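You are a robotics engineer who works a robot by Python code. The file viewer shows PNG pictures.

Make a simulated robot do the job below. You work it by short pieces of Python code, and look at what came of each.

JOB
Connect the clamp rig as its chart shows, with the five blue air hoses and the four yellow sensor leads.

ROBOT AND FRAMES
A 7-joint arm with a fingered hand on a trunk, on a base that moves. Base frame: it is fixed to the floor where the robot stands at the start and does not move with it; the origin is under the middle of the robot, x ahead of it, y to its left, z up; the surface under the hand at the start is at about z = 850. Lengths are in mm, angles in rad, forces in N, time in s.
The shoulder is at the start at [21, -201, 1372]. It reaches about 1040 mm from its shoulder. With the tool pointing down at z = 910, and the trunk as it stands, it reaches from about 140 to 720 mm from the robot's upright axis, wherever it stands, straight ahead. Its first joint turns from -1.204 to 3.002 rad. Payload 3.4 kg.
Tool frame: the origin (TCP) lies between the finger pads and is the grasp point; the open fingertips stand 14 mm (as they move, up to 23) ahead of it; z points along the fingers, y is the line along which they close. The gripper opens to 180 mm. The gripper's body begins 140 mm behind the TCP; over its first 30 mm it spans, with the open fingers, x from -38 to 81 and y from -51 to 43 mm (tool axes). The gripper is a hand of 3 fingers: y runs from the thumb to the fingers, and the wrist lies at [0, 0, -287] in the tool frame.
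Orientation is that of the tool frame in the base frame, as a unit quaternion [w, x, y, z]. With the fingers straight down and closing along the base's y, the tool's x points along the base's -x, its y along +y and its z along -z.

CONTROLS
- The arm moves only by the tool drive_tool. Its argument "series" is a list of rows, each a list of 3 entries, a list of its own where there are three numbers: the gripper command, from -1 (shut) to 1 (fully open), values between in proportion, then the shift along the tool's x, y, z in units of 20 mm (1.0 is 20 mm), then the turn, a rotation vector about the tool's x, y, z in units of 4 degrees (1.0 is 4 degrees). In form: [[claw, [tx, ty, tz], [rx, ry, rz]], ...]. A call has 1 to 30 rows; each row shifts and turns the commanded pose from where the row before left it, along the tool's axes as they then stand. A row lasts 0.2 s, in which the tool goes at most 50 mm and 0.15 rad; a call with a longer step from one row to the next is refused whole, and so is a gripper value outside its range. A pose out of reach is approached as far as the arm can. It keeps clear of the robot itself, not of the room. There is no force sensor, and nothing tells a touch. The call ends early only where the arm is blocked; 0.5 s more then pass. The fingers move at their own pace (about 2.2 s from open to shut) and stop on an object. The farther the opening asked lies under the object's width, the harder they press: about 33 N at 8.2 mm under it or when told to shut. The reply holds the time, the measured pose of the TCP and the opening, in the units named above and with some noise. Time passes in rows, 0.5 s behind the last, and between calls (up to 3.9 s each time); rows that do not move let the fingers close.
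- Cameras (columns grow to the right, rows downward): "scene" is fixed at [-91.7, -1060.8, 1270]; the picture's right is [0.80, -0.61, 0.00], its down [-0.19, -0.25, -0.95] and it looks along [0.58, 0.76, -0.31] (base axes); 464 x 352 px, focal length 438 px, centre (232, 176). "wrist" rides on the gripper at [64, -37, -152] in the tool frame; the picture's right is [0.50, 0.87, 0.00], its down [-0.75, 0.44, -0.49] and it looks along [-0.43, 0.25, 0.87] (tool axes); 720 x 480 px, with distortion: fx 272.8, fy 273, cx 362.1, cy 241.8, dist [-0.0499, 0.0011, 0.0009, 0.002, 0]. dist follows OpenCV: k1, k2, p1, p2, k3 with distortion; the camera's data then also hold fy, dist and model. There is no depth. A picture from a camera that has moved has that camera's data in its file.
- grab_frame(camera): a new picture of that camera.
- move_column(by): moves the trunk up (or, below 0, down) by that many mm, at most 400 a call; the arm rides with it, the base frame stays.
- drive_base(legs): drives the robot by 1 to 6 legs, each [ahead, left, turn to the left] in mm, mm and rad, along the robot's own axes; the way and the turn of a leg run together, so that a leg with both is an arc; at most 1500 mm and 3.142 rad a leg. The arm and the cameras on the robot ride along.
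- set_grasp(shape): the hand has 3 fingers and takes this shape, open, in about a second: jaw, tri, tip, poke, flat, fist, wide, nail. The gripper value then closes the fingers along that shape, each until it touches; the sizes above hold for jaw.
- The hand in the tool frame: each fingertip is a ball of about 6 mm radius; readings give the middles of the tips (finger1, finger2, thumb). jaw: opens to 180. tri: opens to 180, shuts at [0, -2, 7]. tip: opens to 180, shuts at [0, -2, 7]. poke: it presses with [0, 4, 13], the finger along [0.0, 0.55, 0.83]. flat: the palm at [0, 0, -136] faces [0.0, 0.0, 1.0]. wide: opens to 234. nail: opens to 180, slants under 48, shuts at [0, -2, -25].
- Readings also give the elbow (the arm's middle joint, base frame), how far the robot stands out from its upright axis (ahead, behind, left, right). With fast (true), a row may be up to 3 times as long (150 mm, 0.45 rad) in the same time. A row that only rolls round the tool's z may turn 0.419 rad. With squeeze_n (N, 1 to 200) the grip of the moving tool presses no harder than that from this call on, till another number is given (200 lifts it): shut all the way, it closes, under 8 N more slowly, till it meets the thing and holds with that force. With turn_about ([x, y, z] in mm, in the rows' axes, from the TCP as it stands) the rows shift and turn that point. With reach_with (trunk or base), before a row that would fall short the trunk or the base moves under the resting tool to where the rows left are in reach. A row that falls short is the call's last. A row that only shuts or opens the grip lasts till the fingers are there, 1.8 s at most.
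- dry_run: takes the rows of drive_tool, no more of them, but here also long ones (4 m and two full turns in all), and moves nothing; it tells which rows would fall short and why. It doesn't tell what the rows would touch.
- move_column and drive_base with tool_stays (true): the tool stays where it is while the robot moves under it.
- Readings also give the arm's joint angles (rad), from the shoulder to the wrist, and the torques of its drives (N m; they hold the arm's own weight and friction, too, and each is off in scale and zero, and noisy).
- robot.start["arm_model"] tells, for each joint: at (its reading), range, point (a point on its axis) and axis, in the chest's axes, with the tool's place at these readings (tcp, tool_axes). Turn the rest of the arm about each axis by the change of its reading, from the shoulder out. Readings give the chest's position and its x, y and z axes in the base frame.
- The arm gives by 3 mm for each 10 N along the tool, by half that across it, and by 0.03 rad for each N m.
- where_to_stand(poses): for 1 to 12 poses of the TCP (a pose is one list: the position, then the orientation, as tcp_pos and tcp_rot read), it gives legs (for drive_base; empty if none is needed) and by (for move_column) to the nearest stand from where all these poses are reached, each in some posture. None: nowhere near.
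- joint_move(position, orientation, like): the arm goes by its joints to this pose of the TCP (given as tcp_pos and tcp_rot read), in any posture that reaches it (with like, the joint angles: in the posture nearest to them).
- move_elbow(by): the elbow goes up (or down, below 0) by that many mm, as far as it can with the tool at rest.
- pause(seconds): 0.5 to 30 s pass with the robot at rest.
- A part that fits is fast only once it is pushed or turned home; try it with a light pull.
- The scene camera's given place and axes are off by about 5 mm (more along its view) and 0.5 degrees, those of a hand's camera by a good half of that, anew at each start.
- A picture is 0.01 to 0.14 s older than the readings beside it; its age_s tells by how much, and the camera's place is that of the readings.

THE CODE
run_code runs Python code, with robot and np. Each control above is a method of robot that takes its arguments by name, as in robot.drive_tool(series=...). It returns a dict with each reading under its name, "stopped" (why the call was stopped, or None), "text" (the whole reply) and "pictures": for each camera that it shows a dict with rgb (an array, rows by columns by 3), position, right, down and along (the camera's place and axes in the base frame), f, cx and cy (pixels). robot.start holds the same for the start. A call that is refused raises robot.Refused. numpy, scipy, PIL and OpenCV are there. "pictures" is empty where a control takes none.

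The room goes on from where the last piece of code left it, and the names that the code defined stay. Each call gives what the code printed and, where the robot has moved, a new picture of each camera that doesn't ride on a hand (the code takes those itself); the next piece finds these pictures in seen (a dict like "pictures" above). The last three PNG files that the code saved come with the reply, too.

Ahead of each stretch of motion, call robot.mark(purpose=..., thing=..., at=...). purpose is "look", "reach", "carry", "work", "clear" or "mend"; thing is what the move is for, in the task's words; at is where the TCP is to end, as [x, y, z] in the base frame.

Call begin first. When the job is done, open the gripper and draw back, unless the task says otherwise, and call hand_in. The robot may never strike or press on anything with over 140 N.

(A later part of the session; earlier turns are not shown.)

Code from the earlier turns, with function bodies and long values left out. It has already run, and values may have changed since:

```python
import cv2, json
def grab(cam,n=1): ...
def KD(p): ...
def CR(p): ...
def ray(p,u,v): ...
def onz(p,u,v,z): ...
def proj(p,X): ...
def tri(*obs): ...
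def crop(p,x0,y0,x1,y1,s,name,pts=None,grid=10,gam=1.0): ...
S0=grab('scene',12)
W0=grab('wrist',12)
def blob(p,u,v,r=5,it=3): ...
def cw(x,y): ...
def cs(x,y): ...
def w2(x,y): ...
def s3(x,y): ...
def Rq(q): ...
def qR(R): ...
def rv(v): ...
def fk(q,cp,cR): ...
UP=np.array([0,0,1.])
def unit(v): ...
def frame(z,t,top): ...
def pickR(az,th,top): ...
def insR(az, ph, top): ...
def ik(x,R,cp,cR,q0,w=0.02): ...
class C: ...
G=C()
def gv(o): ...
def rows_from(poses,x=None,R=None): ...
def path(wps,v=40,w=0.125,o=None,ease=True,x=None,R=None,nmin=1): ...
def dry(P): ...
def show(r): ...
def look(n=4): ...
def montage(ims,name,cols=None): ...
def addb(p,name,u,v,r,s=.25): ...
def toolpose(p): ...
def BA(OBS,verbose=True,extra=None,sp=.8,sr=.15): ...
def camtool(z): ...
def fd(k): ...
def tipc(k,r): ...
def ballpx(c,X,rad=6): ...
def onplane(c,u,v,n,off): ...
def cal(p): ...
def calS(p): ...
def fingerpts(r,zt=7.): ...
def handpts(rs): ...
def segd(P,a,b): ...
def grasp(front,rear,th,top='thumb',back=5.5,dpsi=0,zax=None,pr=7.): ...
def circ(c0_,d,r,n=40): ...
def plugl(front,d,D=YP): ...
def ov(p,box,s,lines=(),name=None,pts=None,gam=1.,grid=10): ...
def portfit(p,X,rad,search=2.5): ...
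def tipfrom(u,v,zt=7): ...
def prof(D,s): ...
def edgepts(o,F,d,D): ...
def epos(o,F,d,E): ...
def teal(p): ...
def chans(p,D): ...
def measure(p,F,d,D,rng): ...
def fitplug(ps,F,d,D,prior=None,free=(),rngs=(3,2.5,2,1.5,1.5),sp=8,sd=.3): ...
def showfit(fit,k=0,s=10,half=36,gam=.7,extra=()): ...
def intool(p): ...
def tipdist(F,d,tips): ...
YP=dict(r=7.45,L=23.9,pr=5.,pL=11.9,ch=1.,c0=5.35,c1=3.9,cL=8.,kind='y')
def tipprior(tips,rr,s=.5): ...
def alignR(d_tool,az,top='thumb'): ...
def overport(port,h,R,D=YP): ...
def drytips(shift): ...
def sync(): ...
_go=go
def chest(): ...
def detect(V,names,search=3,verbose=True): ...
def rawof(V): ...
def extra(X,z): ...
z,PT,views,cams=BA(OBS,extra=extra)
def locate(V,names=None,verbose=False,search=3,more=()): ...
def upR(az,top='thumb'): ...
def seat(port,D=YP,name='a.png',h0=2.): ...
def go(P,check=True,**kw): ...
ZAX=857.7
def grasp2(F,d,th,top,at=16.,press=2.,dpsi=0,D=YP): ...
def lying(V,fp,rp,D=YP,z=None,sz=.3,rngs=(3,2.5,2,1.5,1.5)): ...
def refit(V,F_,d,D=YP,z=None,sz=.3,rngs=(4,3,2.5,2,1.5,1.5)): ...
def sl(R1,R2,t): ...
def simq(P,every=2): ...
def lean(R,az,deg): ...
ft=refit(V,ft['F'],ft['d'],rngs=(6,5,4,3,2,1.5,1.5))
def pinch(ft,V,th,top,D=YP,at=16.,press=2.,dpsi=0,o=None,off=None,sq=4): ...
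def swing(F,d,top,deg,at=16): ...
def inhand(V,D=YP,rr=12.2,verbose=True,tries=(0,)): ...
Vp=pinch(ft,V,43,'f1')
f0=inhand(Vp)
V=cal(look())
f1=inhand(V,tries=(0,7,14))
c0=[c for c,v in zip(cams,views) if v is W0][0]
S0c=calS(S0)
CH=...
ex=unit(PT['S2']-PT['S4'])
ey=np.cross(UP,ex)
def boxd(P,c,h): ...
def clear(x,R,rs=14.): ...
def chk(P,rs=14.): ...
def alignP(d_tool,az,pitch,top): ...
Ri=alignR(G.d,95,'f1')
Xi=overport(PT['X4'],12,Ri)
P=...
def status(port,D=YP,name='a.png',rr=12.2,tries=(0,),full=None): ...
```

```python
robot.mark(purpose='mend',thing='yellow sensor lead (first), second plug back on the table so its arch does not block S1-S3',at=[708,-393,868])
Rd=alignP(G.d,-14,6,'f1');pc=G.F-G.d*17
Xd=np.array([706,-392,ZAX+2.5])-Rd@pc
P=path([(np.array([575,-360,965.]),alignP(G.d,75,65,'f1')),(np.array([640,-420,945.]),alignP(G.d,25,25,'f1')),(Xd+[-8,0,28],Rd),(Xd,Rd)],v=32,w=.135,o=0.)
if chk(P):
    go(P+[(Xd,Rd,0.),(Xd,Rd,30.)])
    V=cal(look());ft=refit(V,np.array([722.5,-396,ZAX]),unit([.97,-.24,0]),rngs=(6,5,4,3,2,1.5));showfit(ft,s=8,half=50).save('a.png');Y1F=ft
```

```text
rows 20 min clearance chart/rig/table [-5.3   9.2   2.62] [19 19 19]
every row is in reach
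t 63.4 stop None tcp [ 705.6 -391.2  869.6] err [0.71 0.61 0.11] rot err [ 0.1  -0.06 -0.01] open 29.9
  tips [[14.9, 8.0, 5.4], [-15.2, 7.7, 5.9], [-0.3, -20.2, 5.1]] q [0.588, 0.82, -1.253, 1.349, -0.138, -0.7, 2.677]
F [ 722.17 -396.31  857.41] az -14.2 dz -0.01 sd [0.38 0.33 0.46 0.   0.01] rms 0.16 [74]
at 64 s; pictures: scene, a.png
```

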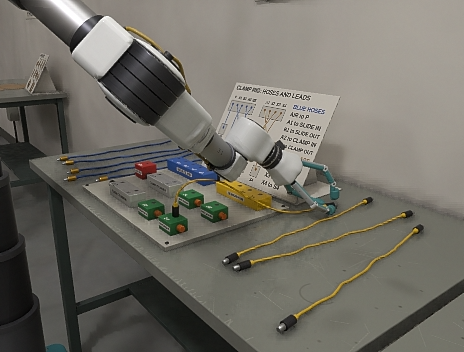

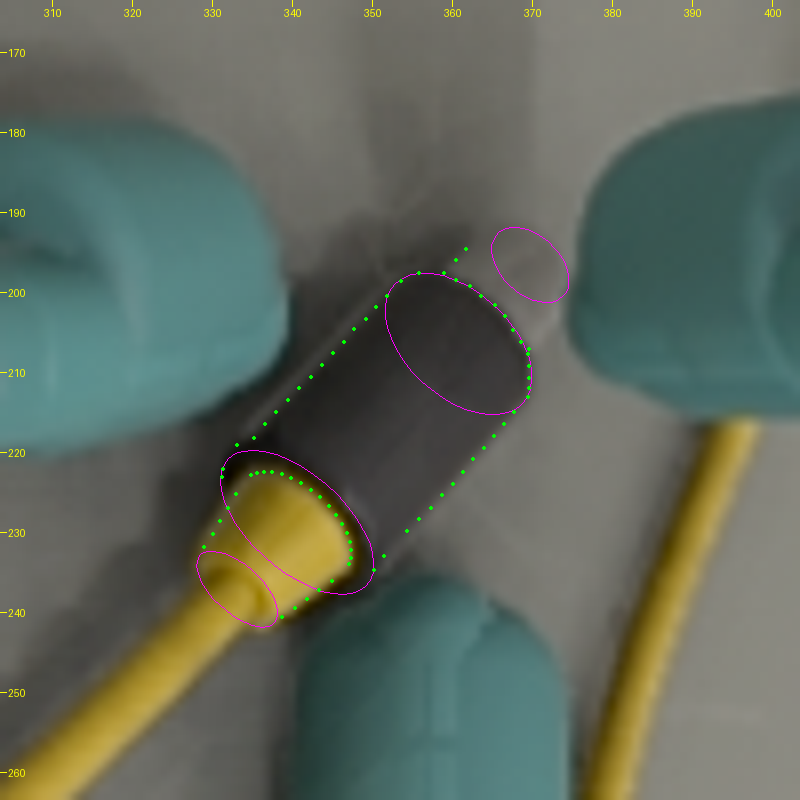

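```python
def chk(P,rs=14.,mins=(4,-100,-4)):
    c=np.array([clear(x,R,rs) for x,R,o in P]);print('rows',len(P),'min clearance chart/rig/table',c.min(0),c.argmin(0));t=dry(P);print(t.split('\n')[0]);return t.startswith('every') and all(c.min(0)>mins)
Sn=calS(grab('scene',10))
def shift(A,B,box):
    a=cv2.cvtColor(A['rgb'],cv2.COLOR_RGB2GRAY).astype(np.float32)[box[1]:box[3],box[0]:box[2]];b=cv2.cvtColor(B['rgb'],cv2.COLOR_RGB2GRAY).astype(np.float32)[box[1]:box[3],box[0]:box[2]]
    return cv2.phaseCorrelate(a,b,cv2.createHanningWindow(a.shape[::-1],cv2.CV_32F))
print(shift(S0,Sn,(285,88,335,135)))
H=handpts(21);Pw=H[:,:3]@G.R.T+G.x;i=np.argsort(-(Pw[:,1]+H[:,3])*(Pw[:,0]>630)-1e4*(Pw[:,0]>630))[:3];print(Pw[i],H[i])
montage([crop(Sn,240,80,370,230,6,None),crop(V,0,100,330,440,3,None,grid=50)],'a.png')
```

```text
((-0.4179908512461239, -0.6038375935318925), 1.0191596949100494)
[[ 646.07 -322.35  891.08]
 [ 646.07 -322.35  891.08]
 [ 642.38 -323.29  895.21]] [[  0.   -60.15 -71.65   8.  ]
 [  0.   -60.15 -71.65   7.5 ]
 [  0.   -57.98 -76.83   8.04]]
at 64 s; pictures: a.png
```

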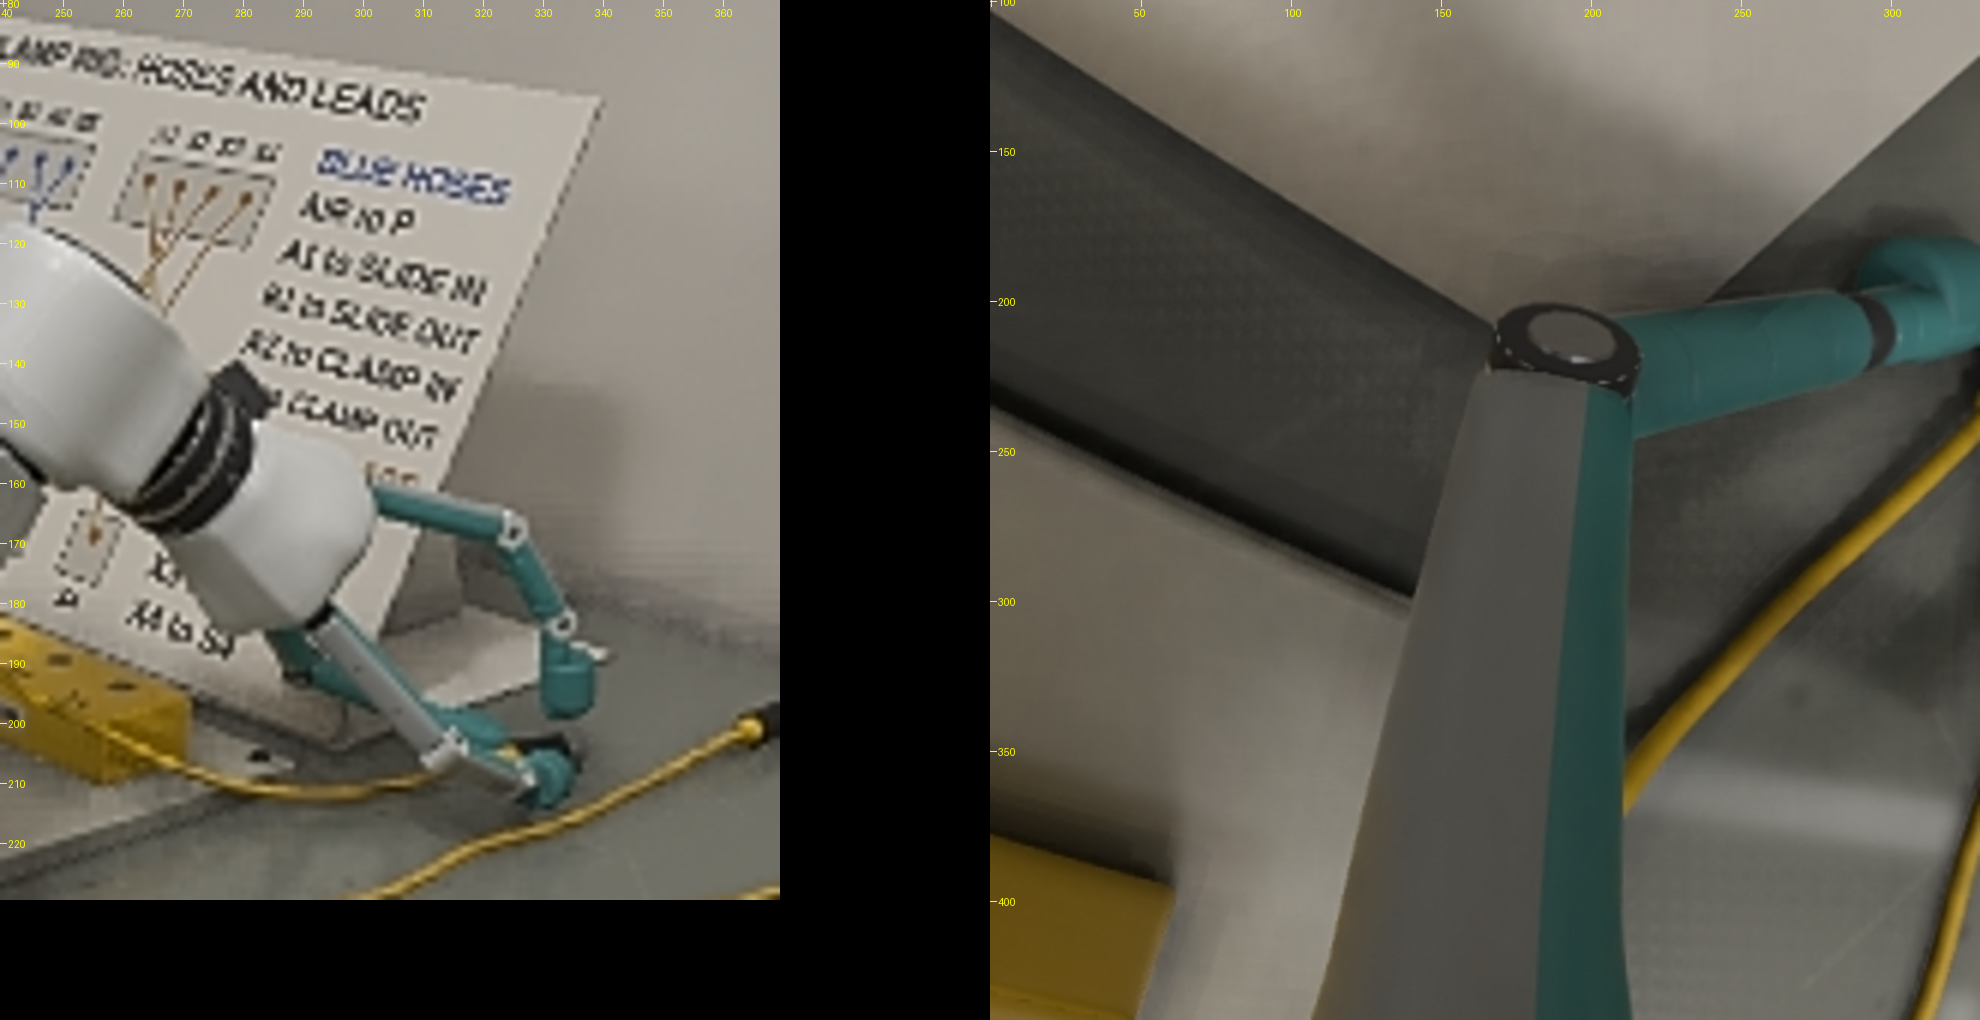

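```python
Y2=dict(F=np.array([337.6,-463.9,ZAX]),d=unit([-1,-.09,0]))
Xg,Rg=grasp2(Y2['F'],Y2['d'],45,'thumb',dpsi=4)
P=path([(G.x+[-10,-8,30],G.R),(np.array([540,-450,965.]),sl(G.R,Rg,.5)),(Xg+UP*28,Rg)],v=42,w=.135,o=29)
robot.mark(purpose='reach',thing='yellow sensor lead (second), near plug',at=Xg.tolist())
if chk(P[1:],21,mins=(0,0,0)):
    go(P)
    V=locate(cal(look()));ft=refit(V,Y2['F'],Y2['d']);showfit(ft,s=8,half=50).save('a.png')
    Sn=calS(grab('scene',10));print(shift(S0,Sn,(285,88,335,135)),shift(S0,S0,(285,88,335,135)))
```

```text
rows 17 min clearance chart/rig/table [24.04 25.98 24.34] [ 0  0 16]
every row is in reach
t 68.4 stop None tcp [ 352.4 -464.6  893.9] err [-1.13 -2.13  0.29] rot err [ 0.24  0.25 -0.03] open 26.8
  tips [[17.7, 9.6, 8.0], [-18.2, 10.2, 7.1], [0.3, -21.6, 9.4]] q [1.108, 0.901, -1.73, 1.332, 1.634, -1.752, 0.3]
locate [] rms px 0.00 tool-cmd [-0.7  -1.18 -0.21] [0.11 0.16 0.08]
F [ 341.75 -465.07  857.55] az -169.7 dz -0.01 sd [0.21 0.19 0.33 0.   0.01] rms 0.13 [75]
((-1.2969969818153295, -0.6850219895063177), 0.23003997127215067) ((0.0, 0.0), 1.0)
at 68 s; pictures: scene, a.png
```

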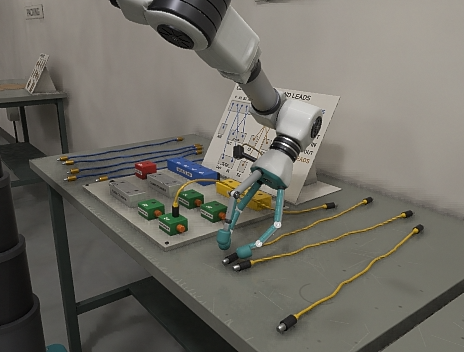

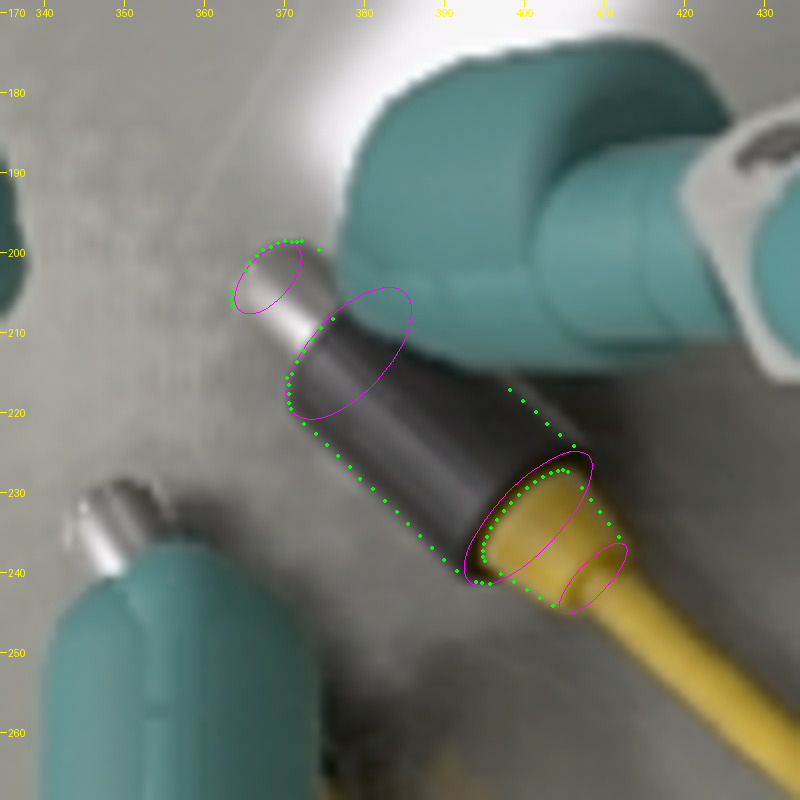

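```python
def nbclear(X,R,r_,F,d,D=YP,lift=0):
    H=handpts(r_);Pw=H[:,:3]@R.T+X;Pw[:,2]+=max(0,ZAX-.5-Pw[[41,83,125],2].min());d=unit(d);out=[]
    e=Pw-F;s=e@d;rho=np.linalg.norm(e-np.outer(s,d),axis=1)
    for s0,s1,r in[(-D['L'],0,D['r']),(0,D['pL'],D['pr']),(-D['L']-8,-D['L'],4.6),(-D['L']-60,-D['L'],2.5)]:
        out.append((np.hypot(np.maximum(np.maximum(s0-s,s-s1),0),np.maximum(rho-r,0))-H[:,3]+.7).min())
    return np.array(out)
Y3=dict(F=np.array([343.6,-497.8,ZAX]),d=unit([-1,.08,0]))
for th in(43,46):
  for dp in(0,4,8):
    X,R=grasp2(ft['F'],ft['d'],th,'thumb',dpsi=dp);print(th,dp,nbclear(X,R,20.5,Y3['F'],Y3['d']),nbclear(X,R,14,Y3['F'],Y3['d']))
```

```text
43 0 [ 3.69 17.5   3.8   2.65] [ 6.57 18.68  6.47  4.68]
43 4 [ 5.12 18.71  5.68  4.47] [ 8.04 19.35  8.47  6.8 ]
43 8 [ 6.6  19.93  7.59  6.74] [ 9.49 20.07 10.37  9.18]
46 0 [ 3.73 17.61  3.97  3.76] [ 6.57 18.67  6.63  5.63]
46 4 [ 5.15 18.82  5.8   5.49] [ 8.01 19.35  8.56  7.58]
46 8 [ 6.63 20.05  7.66  7.59] [ 9.45 20.07 10.4   9.8 ]
at 68 s; pictures: none, as the robot has not moved
```

```python
Vp=pinch(ft,V,43,'thumb',dpsi=2);f0=inhand(Vp);G.F,G.d=f0['F'],f0['d']
G.F,G.d=swing(G.F,G.d,'thumb',8)
robot.mark(purpose='carry',thing='yellow sensor lead (second) to S2',at=(PT['S2']+UP*30).tolist())
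Ri=alignR(G.d,120,'thumb');Xi=overport(PT['S2'],12,Ri)
P=[(G.x+[0,0,h],G.R,0.) for h in(4,11,21)]
P+=path([(np.array([400,-430,965.]),sl(G.R,Ri,.35)),(np.array([445,-320,1005.]),sl(G.R,Ri,.8)),(Xi+[0,12,45],Ri),(Xi,Ri)],v=30,w=.13,o=0.,x=P[-1][0])
if chk(P):
    go(P);status('S2',tries=(0,-6,6),full='b.png')
```

```text
t 70.9 stop None tcp [ 358.2 -460.9  865.8] err [-0.32  0.05  0.14] rot err [ 0.1   0.13 -0.23] open 15.6
  tips [[11.8, 5.0, 7.4], [-12.8, 5.2, 7.1], [0.1, -10.9, 6.1]] q [1.065, 0.805, -1.744, 1.203, 1.604, -1.749, 0.227]
F [-0.25 -4.91 18.03] d [ 0.01 -0.66  0.75] tilt 41.2 sd [0.19 0.25 0.49 0.01 0.01] rms 0.12 [45] [-14.35 -15.05  -5.02] [12.26 12.35 12.37]
rows 20 min clearance chart/rig/table [140.89  17.87   2.87] [ 0 19  0]
every row is in reach
t 76.3 stop None tcp [ 433.4 -281.4  935.1] err [-1.34  0.92  0.31] rot err [ 0.07 -0.05  0.02] open 13.9
  tips [[11.9, 6.5, 7.2], [-11.9, 5.8, 7.5], [-0.4, -9.0, 6.4]] q [1.012, 0.862, -1.838, 2.208, 0.534, -1.778, 2.574]
locate ['S1', 'X4', 'X3'] rms px 0.06 tool-cmd [-2.09  0.7   0.34] [ 0.08  0.02 -0.17]
F [-0.33 -3.31 19.14] d [ 0.  -0.6  0.8] tilt 37.1 sd [0.21 0.28 0.55 0.01 0.01] rms 0.15 [39] [-15.42 -14.8   -6.73] [12.28 11.54 12.22]
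pin-port [-2.8   1.6  12.46] dir [-0.04  0.06 -1.  ]
at 79 s; pictures: scene, a.png, b.png
```

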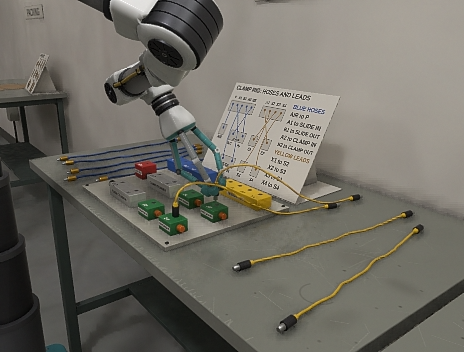

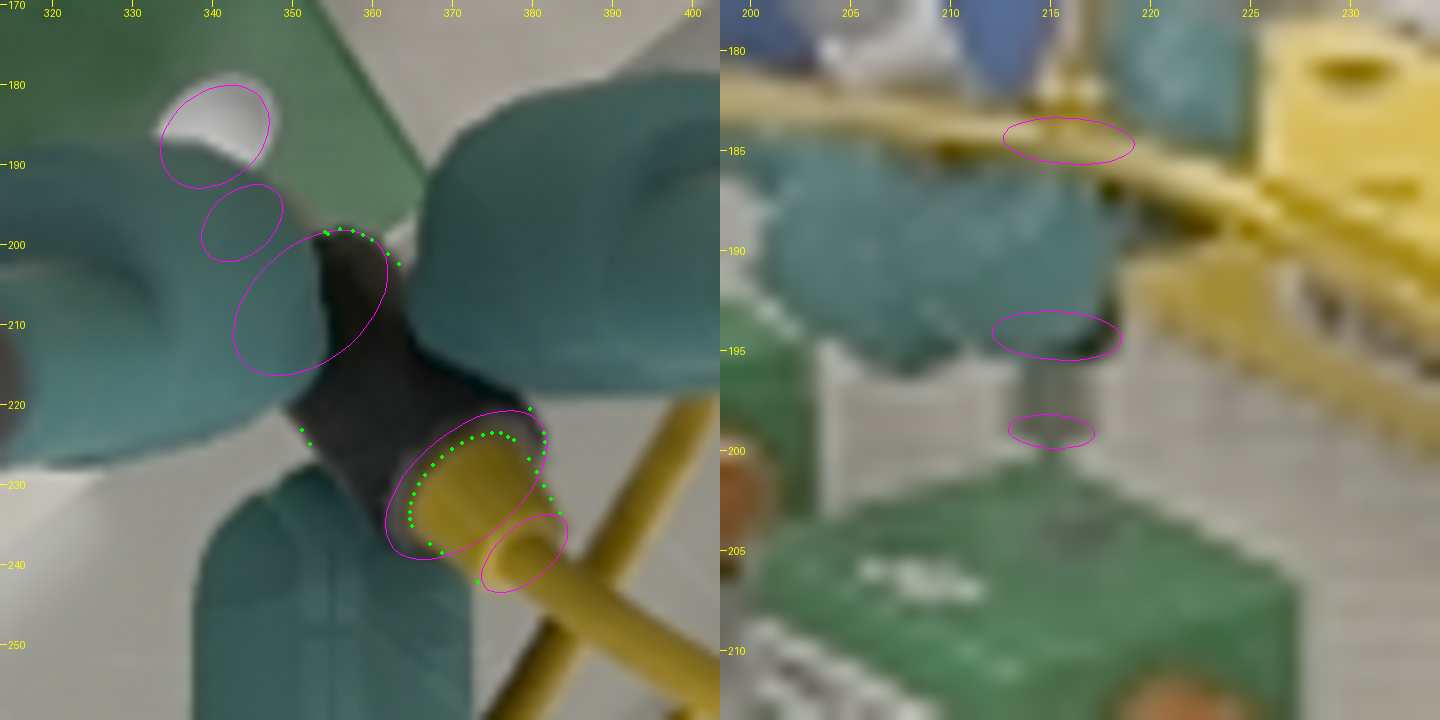

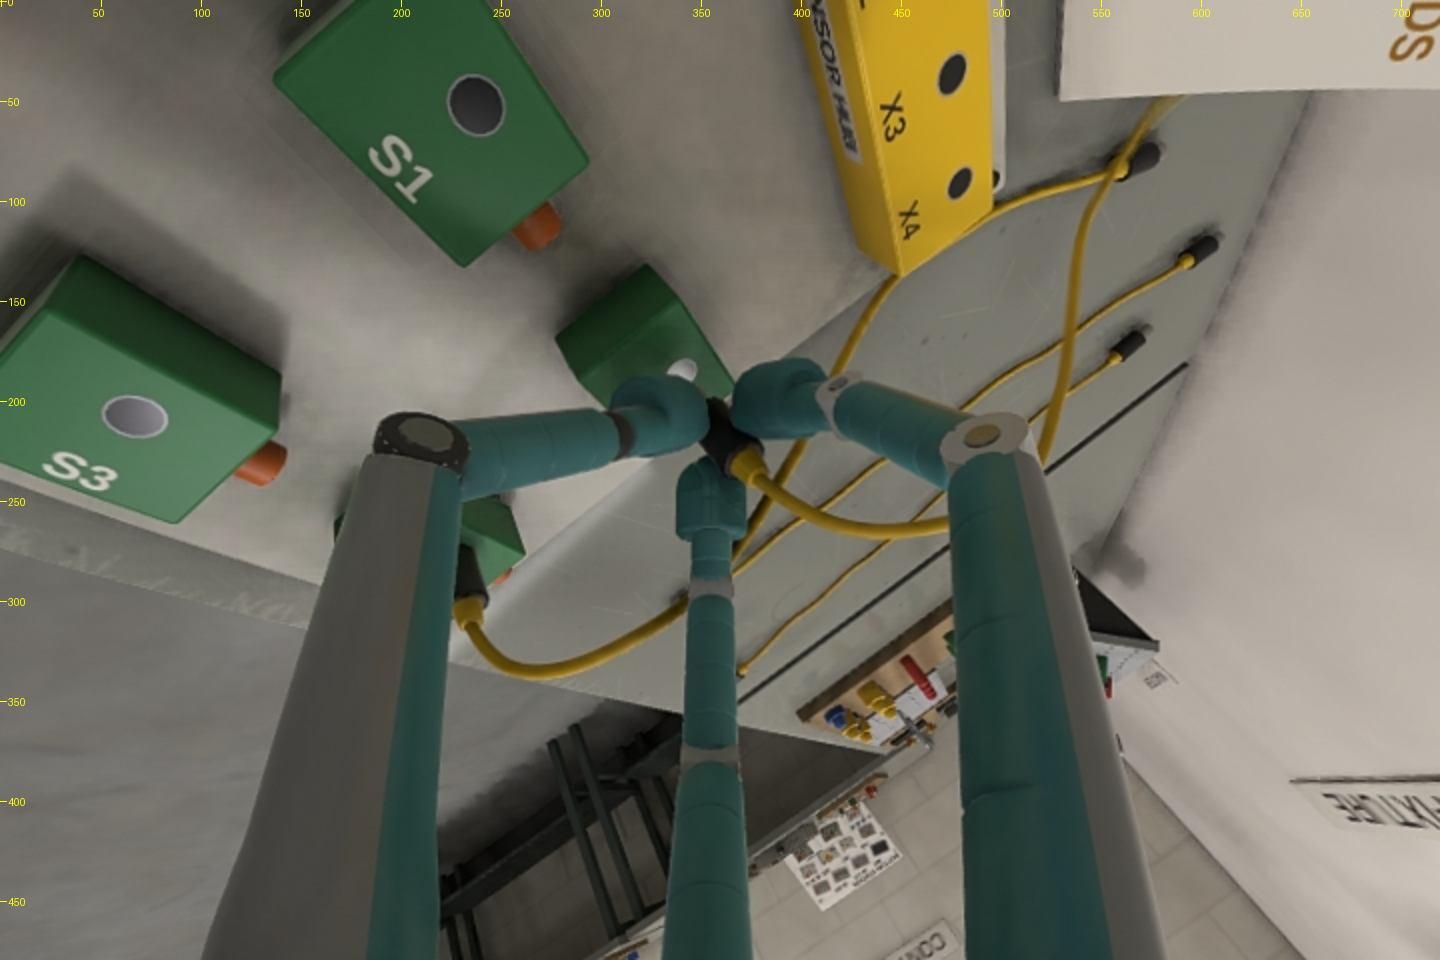

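```python
def aimpose(port,h,tilt=1.):
    x,R=G.V['tool'];d=R@G.ft['d'];ax=np.cross(d,-UP);dR=rv(ax*tilt)
    return PT[port]+UP*h+dR@(x-G.pin)-(x-G.x),dR@G.R
def enter(port,depth=4.):
    X,R=aimpose(port,0);h0=(G.pin-PT[port])[2]
    robot.mark(purpose='work',thing=G.thing+' into '+port,at=(X-UP*12).tolist())
    P=[(X+UP*h0*.7,R,0.),(X+UP*min(5,h0*.45),R,0.),(X+UP*2,R,0.),(X-UP*depth*.25,R,0.),(X-UP*depth,R,0.)]
    go(P)
G.thing='yellow sensor lead (second)'
enter('S2',4.5);status('S2');
```

```text
t 80.5 stop None tcp [ 434.5 -281.2  919.1] err [-1.8   1.07  1.81] rot err [ 0.09 -0.08  0.02] open 13.8
  tips [[11.9, 6.5, 7.2], [-11.9, 5.8, 7.5], [-0.4, -9.0, 6.4]] q [0.974, 0.813, -1.873, 2.15, 0.454, -1.81, 2.611]
locate ['S3', 'S1', 'X4', 'X3'] rms px 0.09 tool-cmd [-2.24  0.65  1.49] [ 0.04 -0.06 -0.17]
F [-0.37 -2.88 18.66] d [ 0.   -0.63  0.78] tilt 38.7 sd [0.22 0.28 0.59 0.01 0.01] rms 0.19 [42] [-14.81 -14.14  -5.74] [12.27 11.53 12.44]
pin-port [-0.3   0.14 -2.69] dir [-0.01  0.02 -1.  ]
at 81 s; pictures: scene, a.png
```

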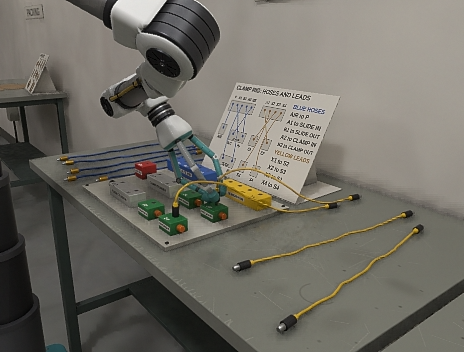

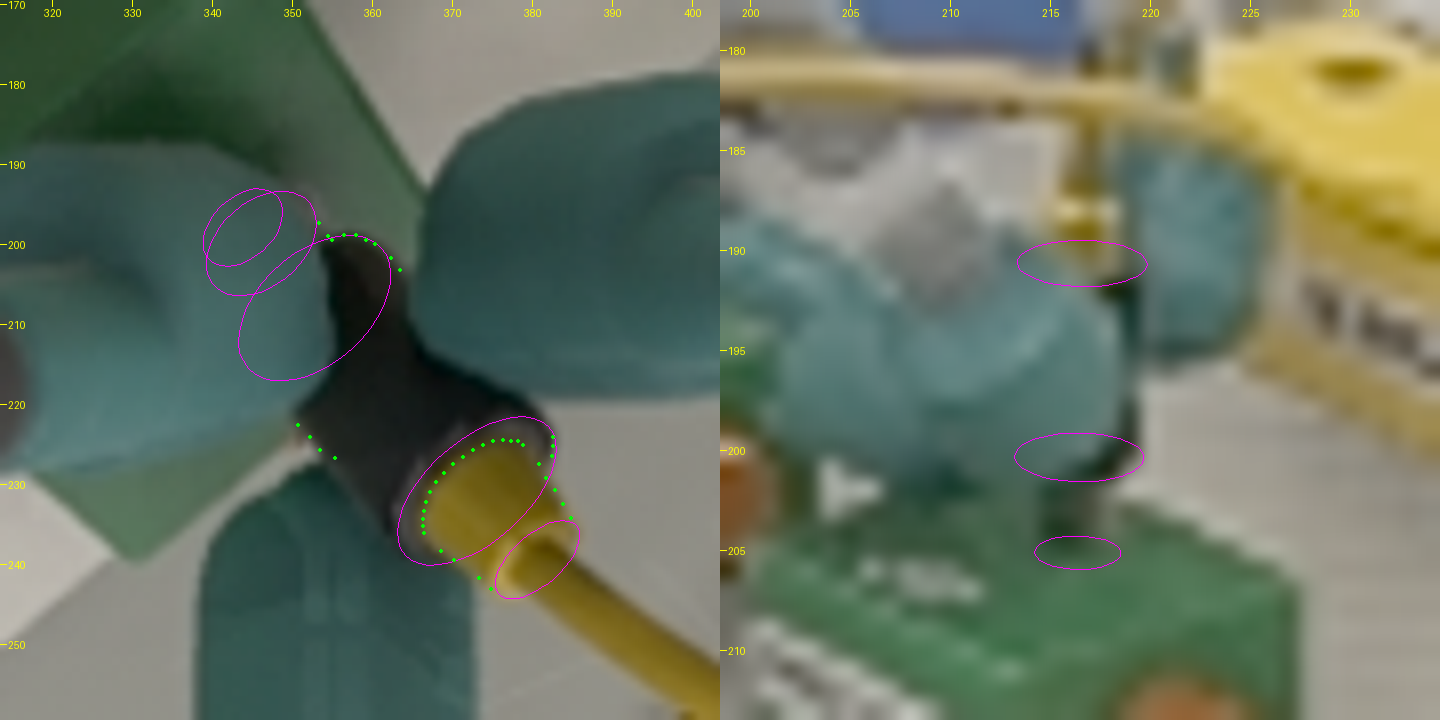

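```python
def deeper(dz,sq=7,corr=1.):
    x,R=G.V['tool'];d=R@G.ft['d'];c=np.r_[d[:2]*24*corr,0]   # bring the grip over the pin
    go([(G.x+c-UP*dz*t,G.R,0.) for t in(.1,.45,.8,1)],squeeze_n=sq)
deeper(6.5);status('S2');print(G.last['joint torques'])
```

```text
t 81.9 stop None tcp [ 435.  -280.6  913.4] err [-0.97  1.13  2.61] rot err [-0.05 -0.11  0.04] open 13.3
  tips [[10.6, 5.7, 7.6], [-11.9, 5.8, 7.5], [-0.6, -6.0, 4.9]] q [0.967, 0.806, -1.874, 2.133, 0.447, -1.801, 2.611]
locate ['S3', 'S1', 'X4', 'X3'] rms px 0.08 tool-cmd [-1.26  1.27  2.42] [-0.01 -0.09 -0.14]
F [-1.3  -1.2  18.21] d [-0.04 -0.65  0.76] tilt 40.7 sd [0.25 0.38 0.56 0.01 0.02] rms 0.17 [34] [-13.01 -12.25  -7.  ] [11.51 11.23 12.32]
pin-port [-0.53  0.   -6.85] dir [-0.07  0.03 -1.  ]
[11.5, 3.48, 4.87, 3.48, -0.19, 0.38, -0.1]
at 83 s; pictures: scene, a.png
```

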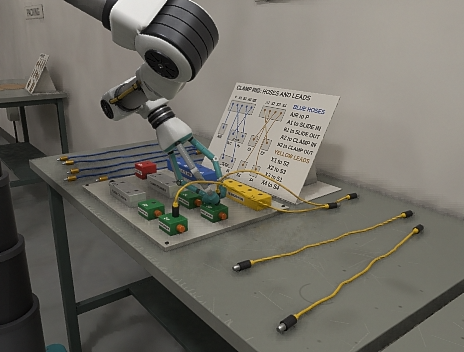

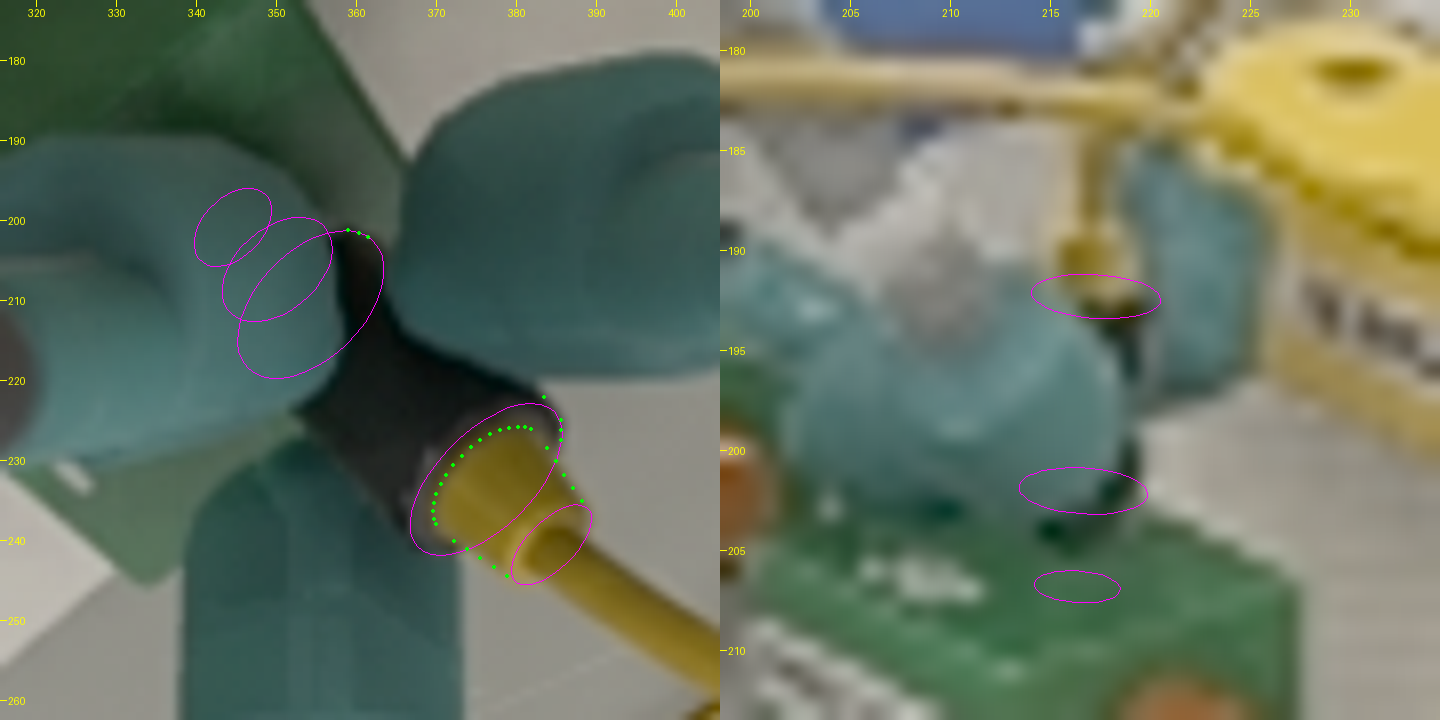

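```python
def upright(port,az,D=YP,off=None,o=None,name='a.png'):
    proud=D['pL']+(G.pin-PT[port])[2];off=np.array([-1.,.3,.8]) if off is None else off
    Ru=upR(az,G.top);Xu=PT[port]+UP*(proud+17+7)-off;o=2*D['r']+11 if o is None else o
    P=[(G.x+UP*1.5,G.R,o)];P+=path([(Xu,Ru)],v=10,w=.135,o=o,x=P[0][0])
    if not chk(P,19):return
    go(P);return centre(port,D,proud,name)
def standing(V,port,D,h0):
    return fitplug([V],PT[port]+UP*h0,-UP,D,prior=lambda F,d:np.r_[(F+d*(F[2]-PT[port][2])-PT[port])[:2]/.25,d[:2]/.06])
def centre(port,D,proud,name='a.png'):
    V=locate(cal(look()));x,R=V['tool'];ft=standing(V,port,D,proud)
    print('front-port',ft['F']-PT[port],ft['d'],ft['sd'],round(ft['rms'],2),ft['n'],'tcp-port',x-PT[port])
    S=calS(grab('scene',8));u=proj(S,PT[port])[0];G.V,G.ft,G.S=V,ft,S;G.proud=proud
    montage([showfit(ft,s=8,half=45),ov(S,(u[0]-18,u[1]-26,u[0]+18,u[1]+10),20,plugl(PT[port],-UP,D)[:2],gam=.6,grid=5)],name);return V
upright('S2',128);
```

```text
rows 7 min clearance chart/rig/table [176.94  -8.17  38.33] [6 0 0]
every row is in reach
t 84.5 stop None tcp [ 438.9 -290.2  922.1] err [-0.35 -0.39  0.88] rot err [-0.18 -0.18 -0.08] open 27.2
  tips [[15.8, 10.0, 6.9], [-16.8, 10.5, 7.7], [0.1, -19.1, 7.3]] q [1.093, 1.108, -1.669, 2.1, 1.094, -1.244, 1.993]
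locate ['S3', 'X4', 'X3'] rms px 0.05 tool-cmd [-1.11  0.2   0.43] [-0.09 -0.17 -0.15]
front-port [ 0.28 -1.02  4.8 ] [-0.05  0.01 -1.  ] [0.17 0.37 1.01 0.01 0.01] 0.33 [83] tcp-port [-0.11 -0.1  28.69]
at 84 s; pictures: scene, a.png
```

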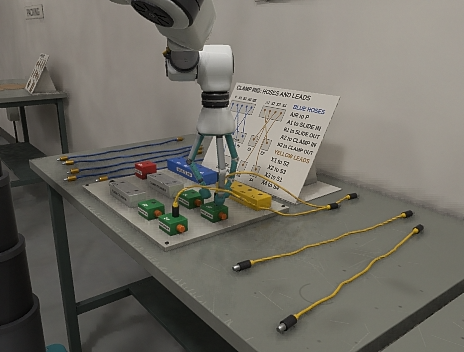

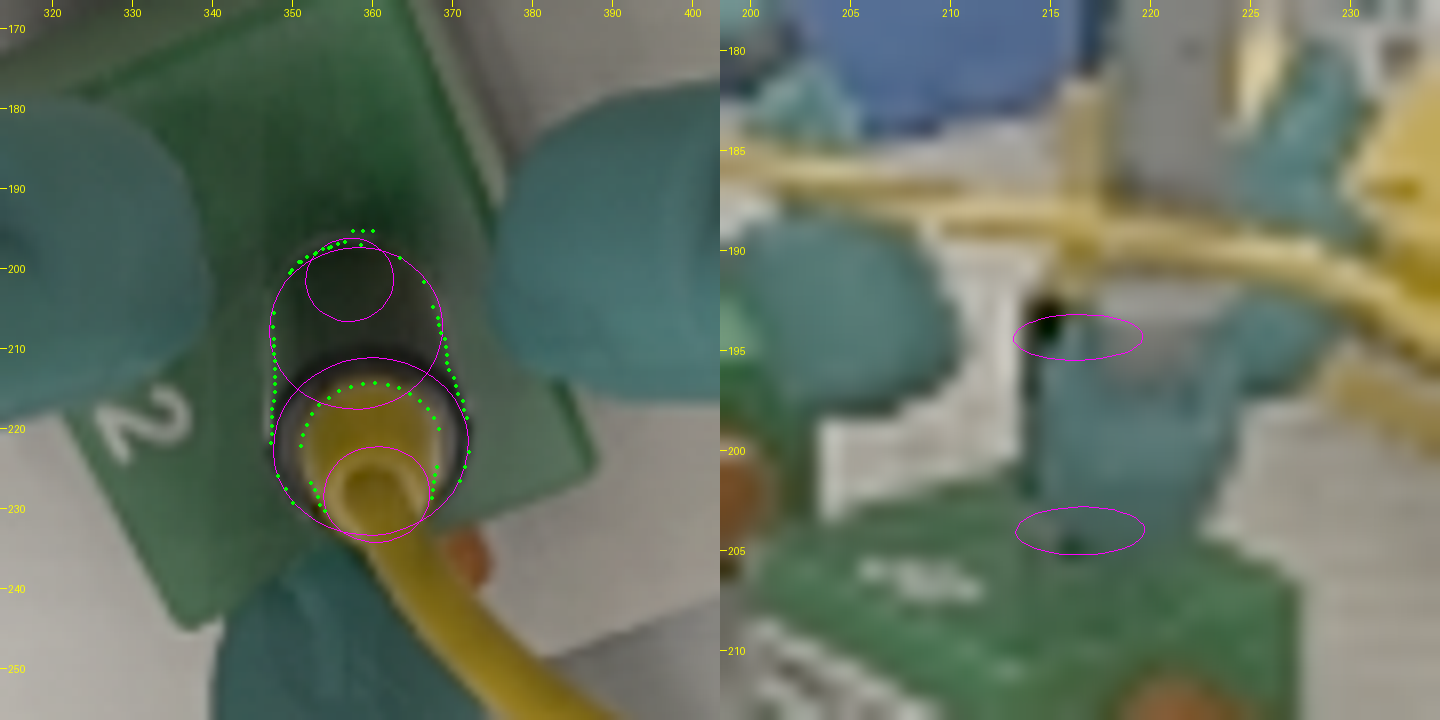

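```python
def home(port,D=YP,over=10.5,sq=25,name='a.png',bias=.9):
    x,R=G.V['tool'];th=R@fd('thumb');tipc_=x+R@[0,0,7]
    dR=rv(np.cross(R[:,2],-UP));X1=G.x+np.r_[(PT[port]-tipc_)[:2],0];R1=dR@G.R;G.off=x-G.x
    G.h1=(x-PT[port])[2]
    _go([(X1,R1,G.o),(X1,R1,0.)],quiet=True,squeeze_n=5)
    X2=X1+th*bias;n=G.proud+over
    go([(X2,R1,0.),(X2,R1,0.)]+[(X2-UP*n*t,R1,0.) for t in(.2,.45,.7,.9,1)],squeeze_n=sq)
    return pushed(port,D,name)
def pushed(port,D=YP,name='a.png'):
    V=locate(cal(look()));x,R=V['tool'];ft=standing(V,port,D,1.);G.V=V
    f=(x-G.x-G.off)[2]/.3
    print('tcp-port',x-PT[port],'hand sank %.1f (was proud %.1f), force about %.0f N'%(G.h1-(x-PT[port])[2],G.proud,f),'| fit',ft['F']-PT[port],ft['d'])
    S=calS(grab('scene',12));u=proj(S,PT[port])[0];G.S=S
    montage([showfit(ft,s=8,half=45),ov(S,(u[0]-15,u[1]-23,u[0]+15,u[1]+7),24,plugl(PT[port],-UP,D)[:2]+[circ(PT[port]+UP*(D['L']+D['cL']),UP,D['c1'])],gam=.6,grid=5)],name);return V
home('S2');
```

```text
t 88.3 stop None tcp [ 439.4 -287.4  913. ] err [0.61 1.58 7.34] rot err [ 0.02 -0.13 -0.08] open 10.5
  tips [[10.5, 2.6, 6.5], [-9.6, 8.1, 6.9], [0.4, -7.2, 5.6]] q [1.077, 1.096, -1.667, 2.075, 1.093, -1.23, 1.983]
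locate ['S3', 'X4', 'X3'] rms px 0.07 tool-cmd [-1.47  0.96  7.64] [-0.01  0.   -0.17]
tcp-port [-0.93  1.48 20.34] hand sank 8.3 (was proud 5.1), force about 24 N | fit [ 0.3  -0.09  3.78] [-0.08  0.   -1.  ]
at 88 s; pictures: scene, a.png
```

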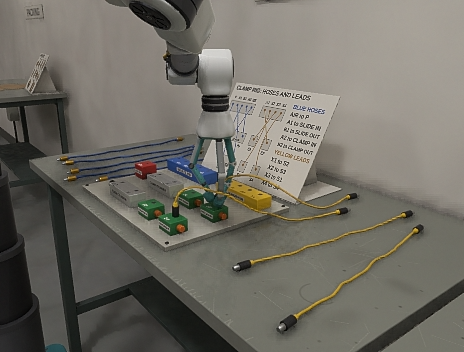

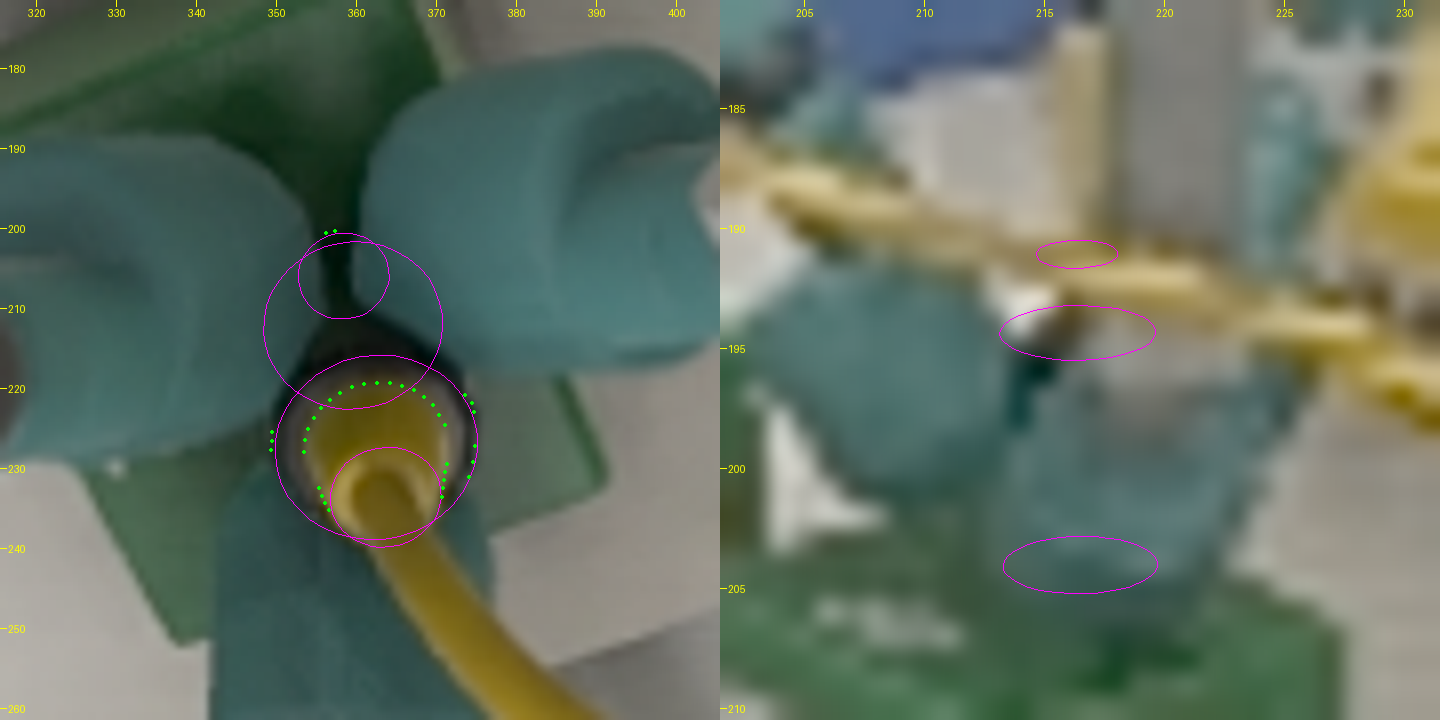

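```python
robot.mark(purpose='mend',thing=G.thing+' in S2',at=(G.x+UP*22).tolist())
th=G.R@fd('thumb');Xc=G.x-th*.9
go([(Xc+UP*6,G.R,26.),(Xc+UP*14,G.R,26.),(Xc+UP*21,G.R,26.),(Xc+UP*23,G.R,26.)])
centre('S2',YP,2.);crop(G.S,160,150,400,290,6,'b.png',grid=20)
```

```text
t 89.7 stop None tcp [ 438.4 -289.   929.2] err [-0.94  0.69  0.54] rot err [ 0.13  0.27 -0.08] open 25.3
  tips [[17.3, 10.4, 7.3], [-16.9, 10.1, 6.4], [-0.2, -19.1, 7.6]] q [1.094, 1.115, -1.649, 2.108, 1.117, -1.258, 1.983]
locate ['S3', 'X4', 'X3'] rms px 0.06 tool-cmd [-1.84  0.44  0.29] [ 0.11  0.23 -0.17]
front-port [ 0.04 -0.98  0.05] [-0.05  0.03 -1.  ] [0.19 0.42 1.2  0.01 0.01] 0.33 [84] tcp-port [-0.75  0.25 35.98]
at 90 s; pictures: scene, a.png, b.png
```

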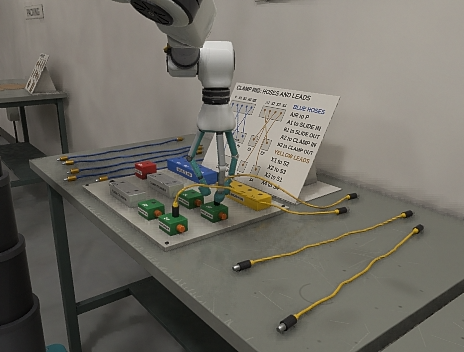

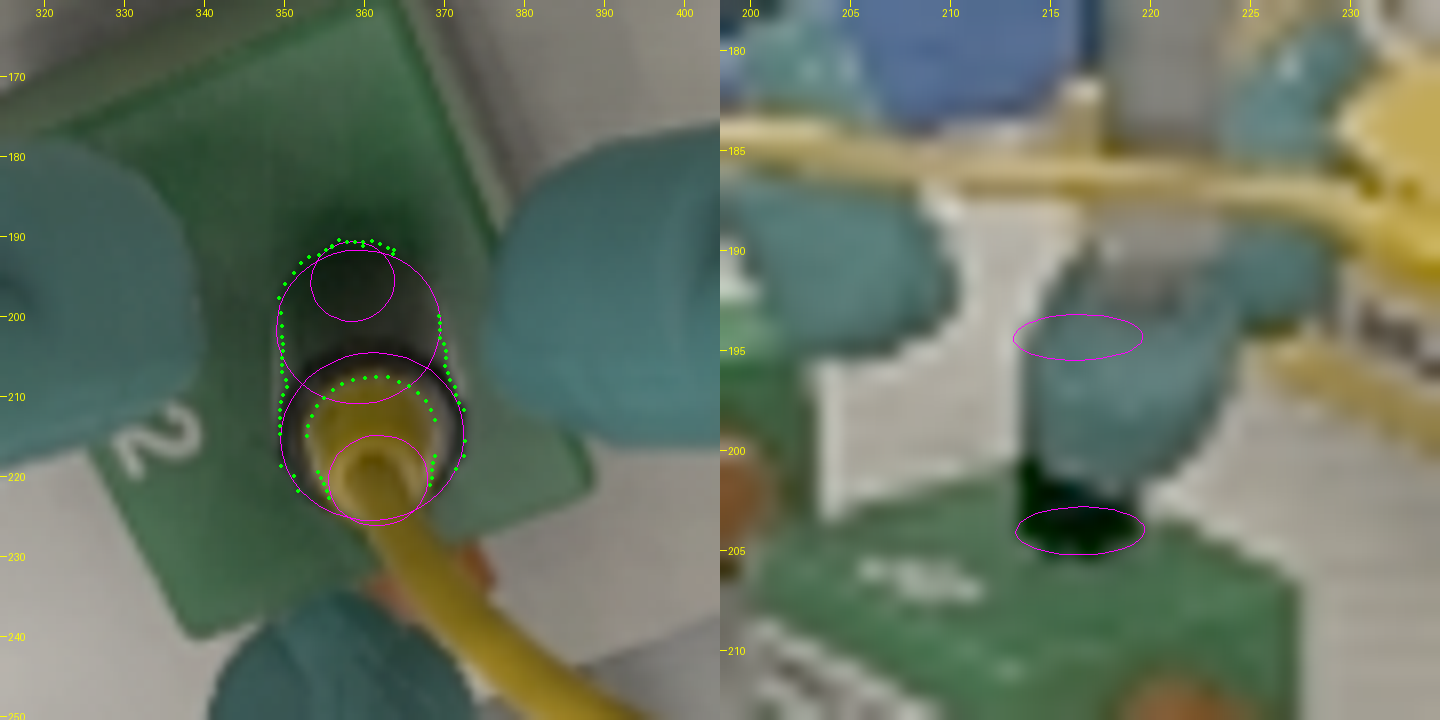

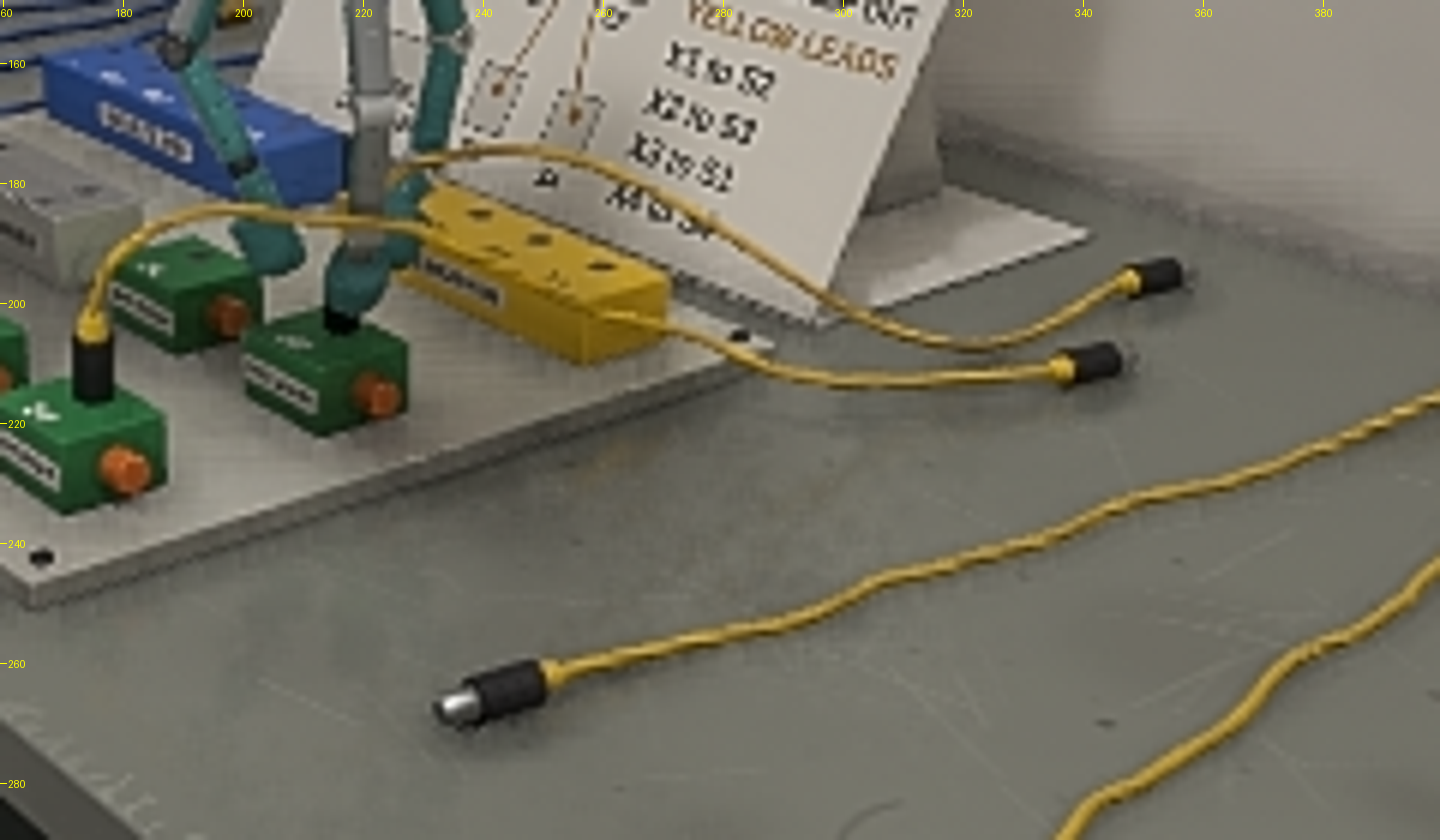

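```python
x,R=G.V['tool'];G.off=x-G.x;X1=PT['S2']+UP*24-G.off+th*.3;G.h1=24;G.proud=0
go([(X1+UP*4,G.R,26.),(X1,G.R,26.),(X1,G.R,0.)],squeeze_n=13)
go([(X1-UP*h,G.R,0.) for h in(3,6.5,9)]);pushed('S2',name='a.png')
go([(X1+UP*h,G.R,0.) for h in(-4,0,1.8)]);pushed('S2',name='b.png');
```

```text
t 91.9 stop None tcp [ 438.8 -288.3  915. ] err [-1.11  1.41 -1.68] rot err [ 0.13  0.27 -0.08] open 10.0
  tips [[10.6, 7.3, 7.3], [-9.8, 5.3, 6.5], [0.4, -8.8, 6.6]] q [1.108, 1.105, -1.691, 2.089, 1.108, -1.229, 1.986]
t 92.8 stop None tcp [ 440.2 -288.7  913.7] err [0.29 1.01 6.02] rot err [ 0.13 -0.1  -0.19] open 10.5
  tips [[10.1, 7.2, 6.5], [-10.8, 5.9, 7.2], [0.4, -8.8, 6.6]] q [1.101, 1.101, -1.689, 2.079, 1.103, -1.223, 1.984]
locate ['S3', 'X4', 'X3'] rms px 0.07 tool-cmd [-1.55  0.95  7.08] [ 0.17 -0.05 -0.15]
tcp-port [ 0.1   0.75 21.8 ] hand sank 2.2 (was proud 0.0), force about 23 N | fit [ 0.24 -0.11  2.77] [-0.07  0.01 -1.  ]
t 93.7 stop None tcp [ 438.9 -289.6  915.9] err [-1.01  0.11 -2.58] rot err [ 0.27  0.2  -0.08] open 10.3
  tips [[10.1, 7.2, 6.5], [-9.3, 5.4, 6.9], [0.4, -8.8, 6.6]] q [1.105, 1.103, -1.684, 2.086, 1.11, -1.23, 1.983]
locate ['S3', 'X4', 'X3'] rms px 0.07 tool-cmd [-1.83  0.78 -2.3 ] [ 0.23  0.27 -0.14]
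tcp-port [-0.17  0.58 23.22] hand sank 0.8 (was proud 0.0), force about -9 N | fit [ 0.21 -0.1   3.06] [-0.07  0.   -1.  ]
at 94 s; pictures: scene, a.png, b.png
```

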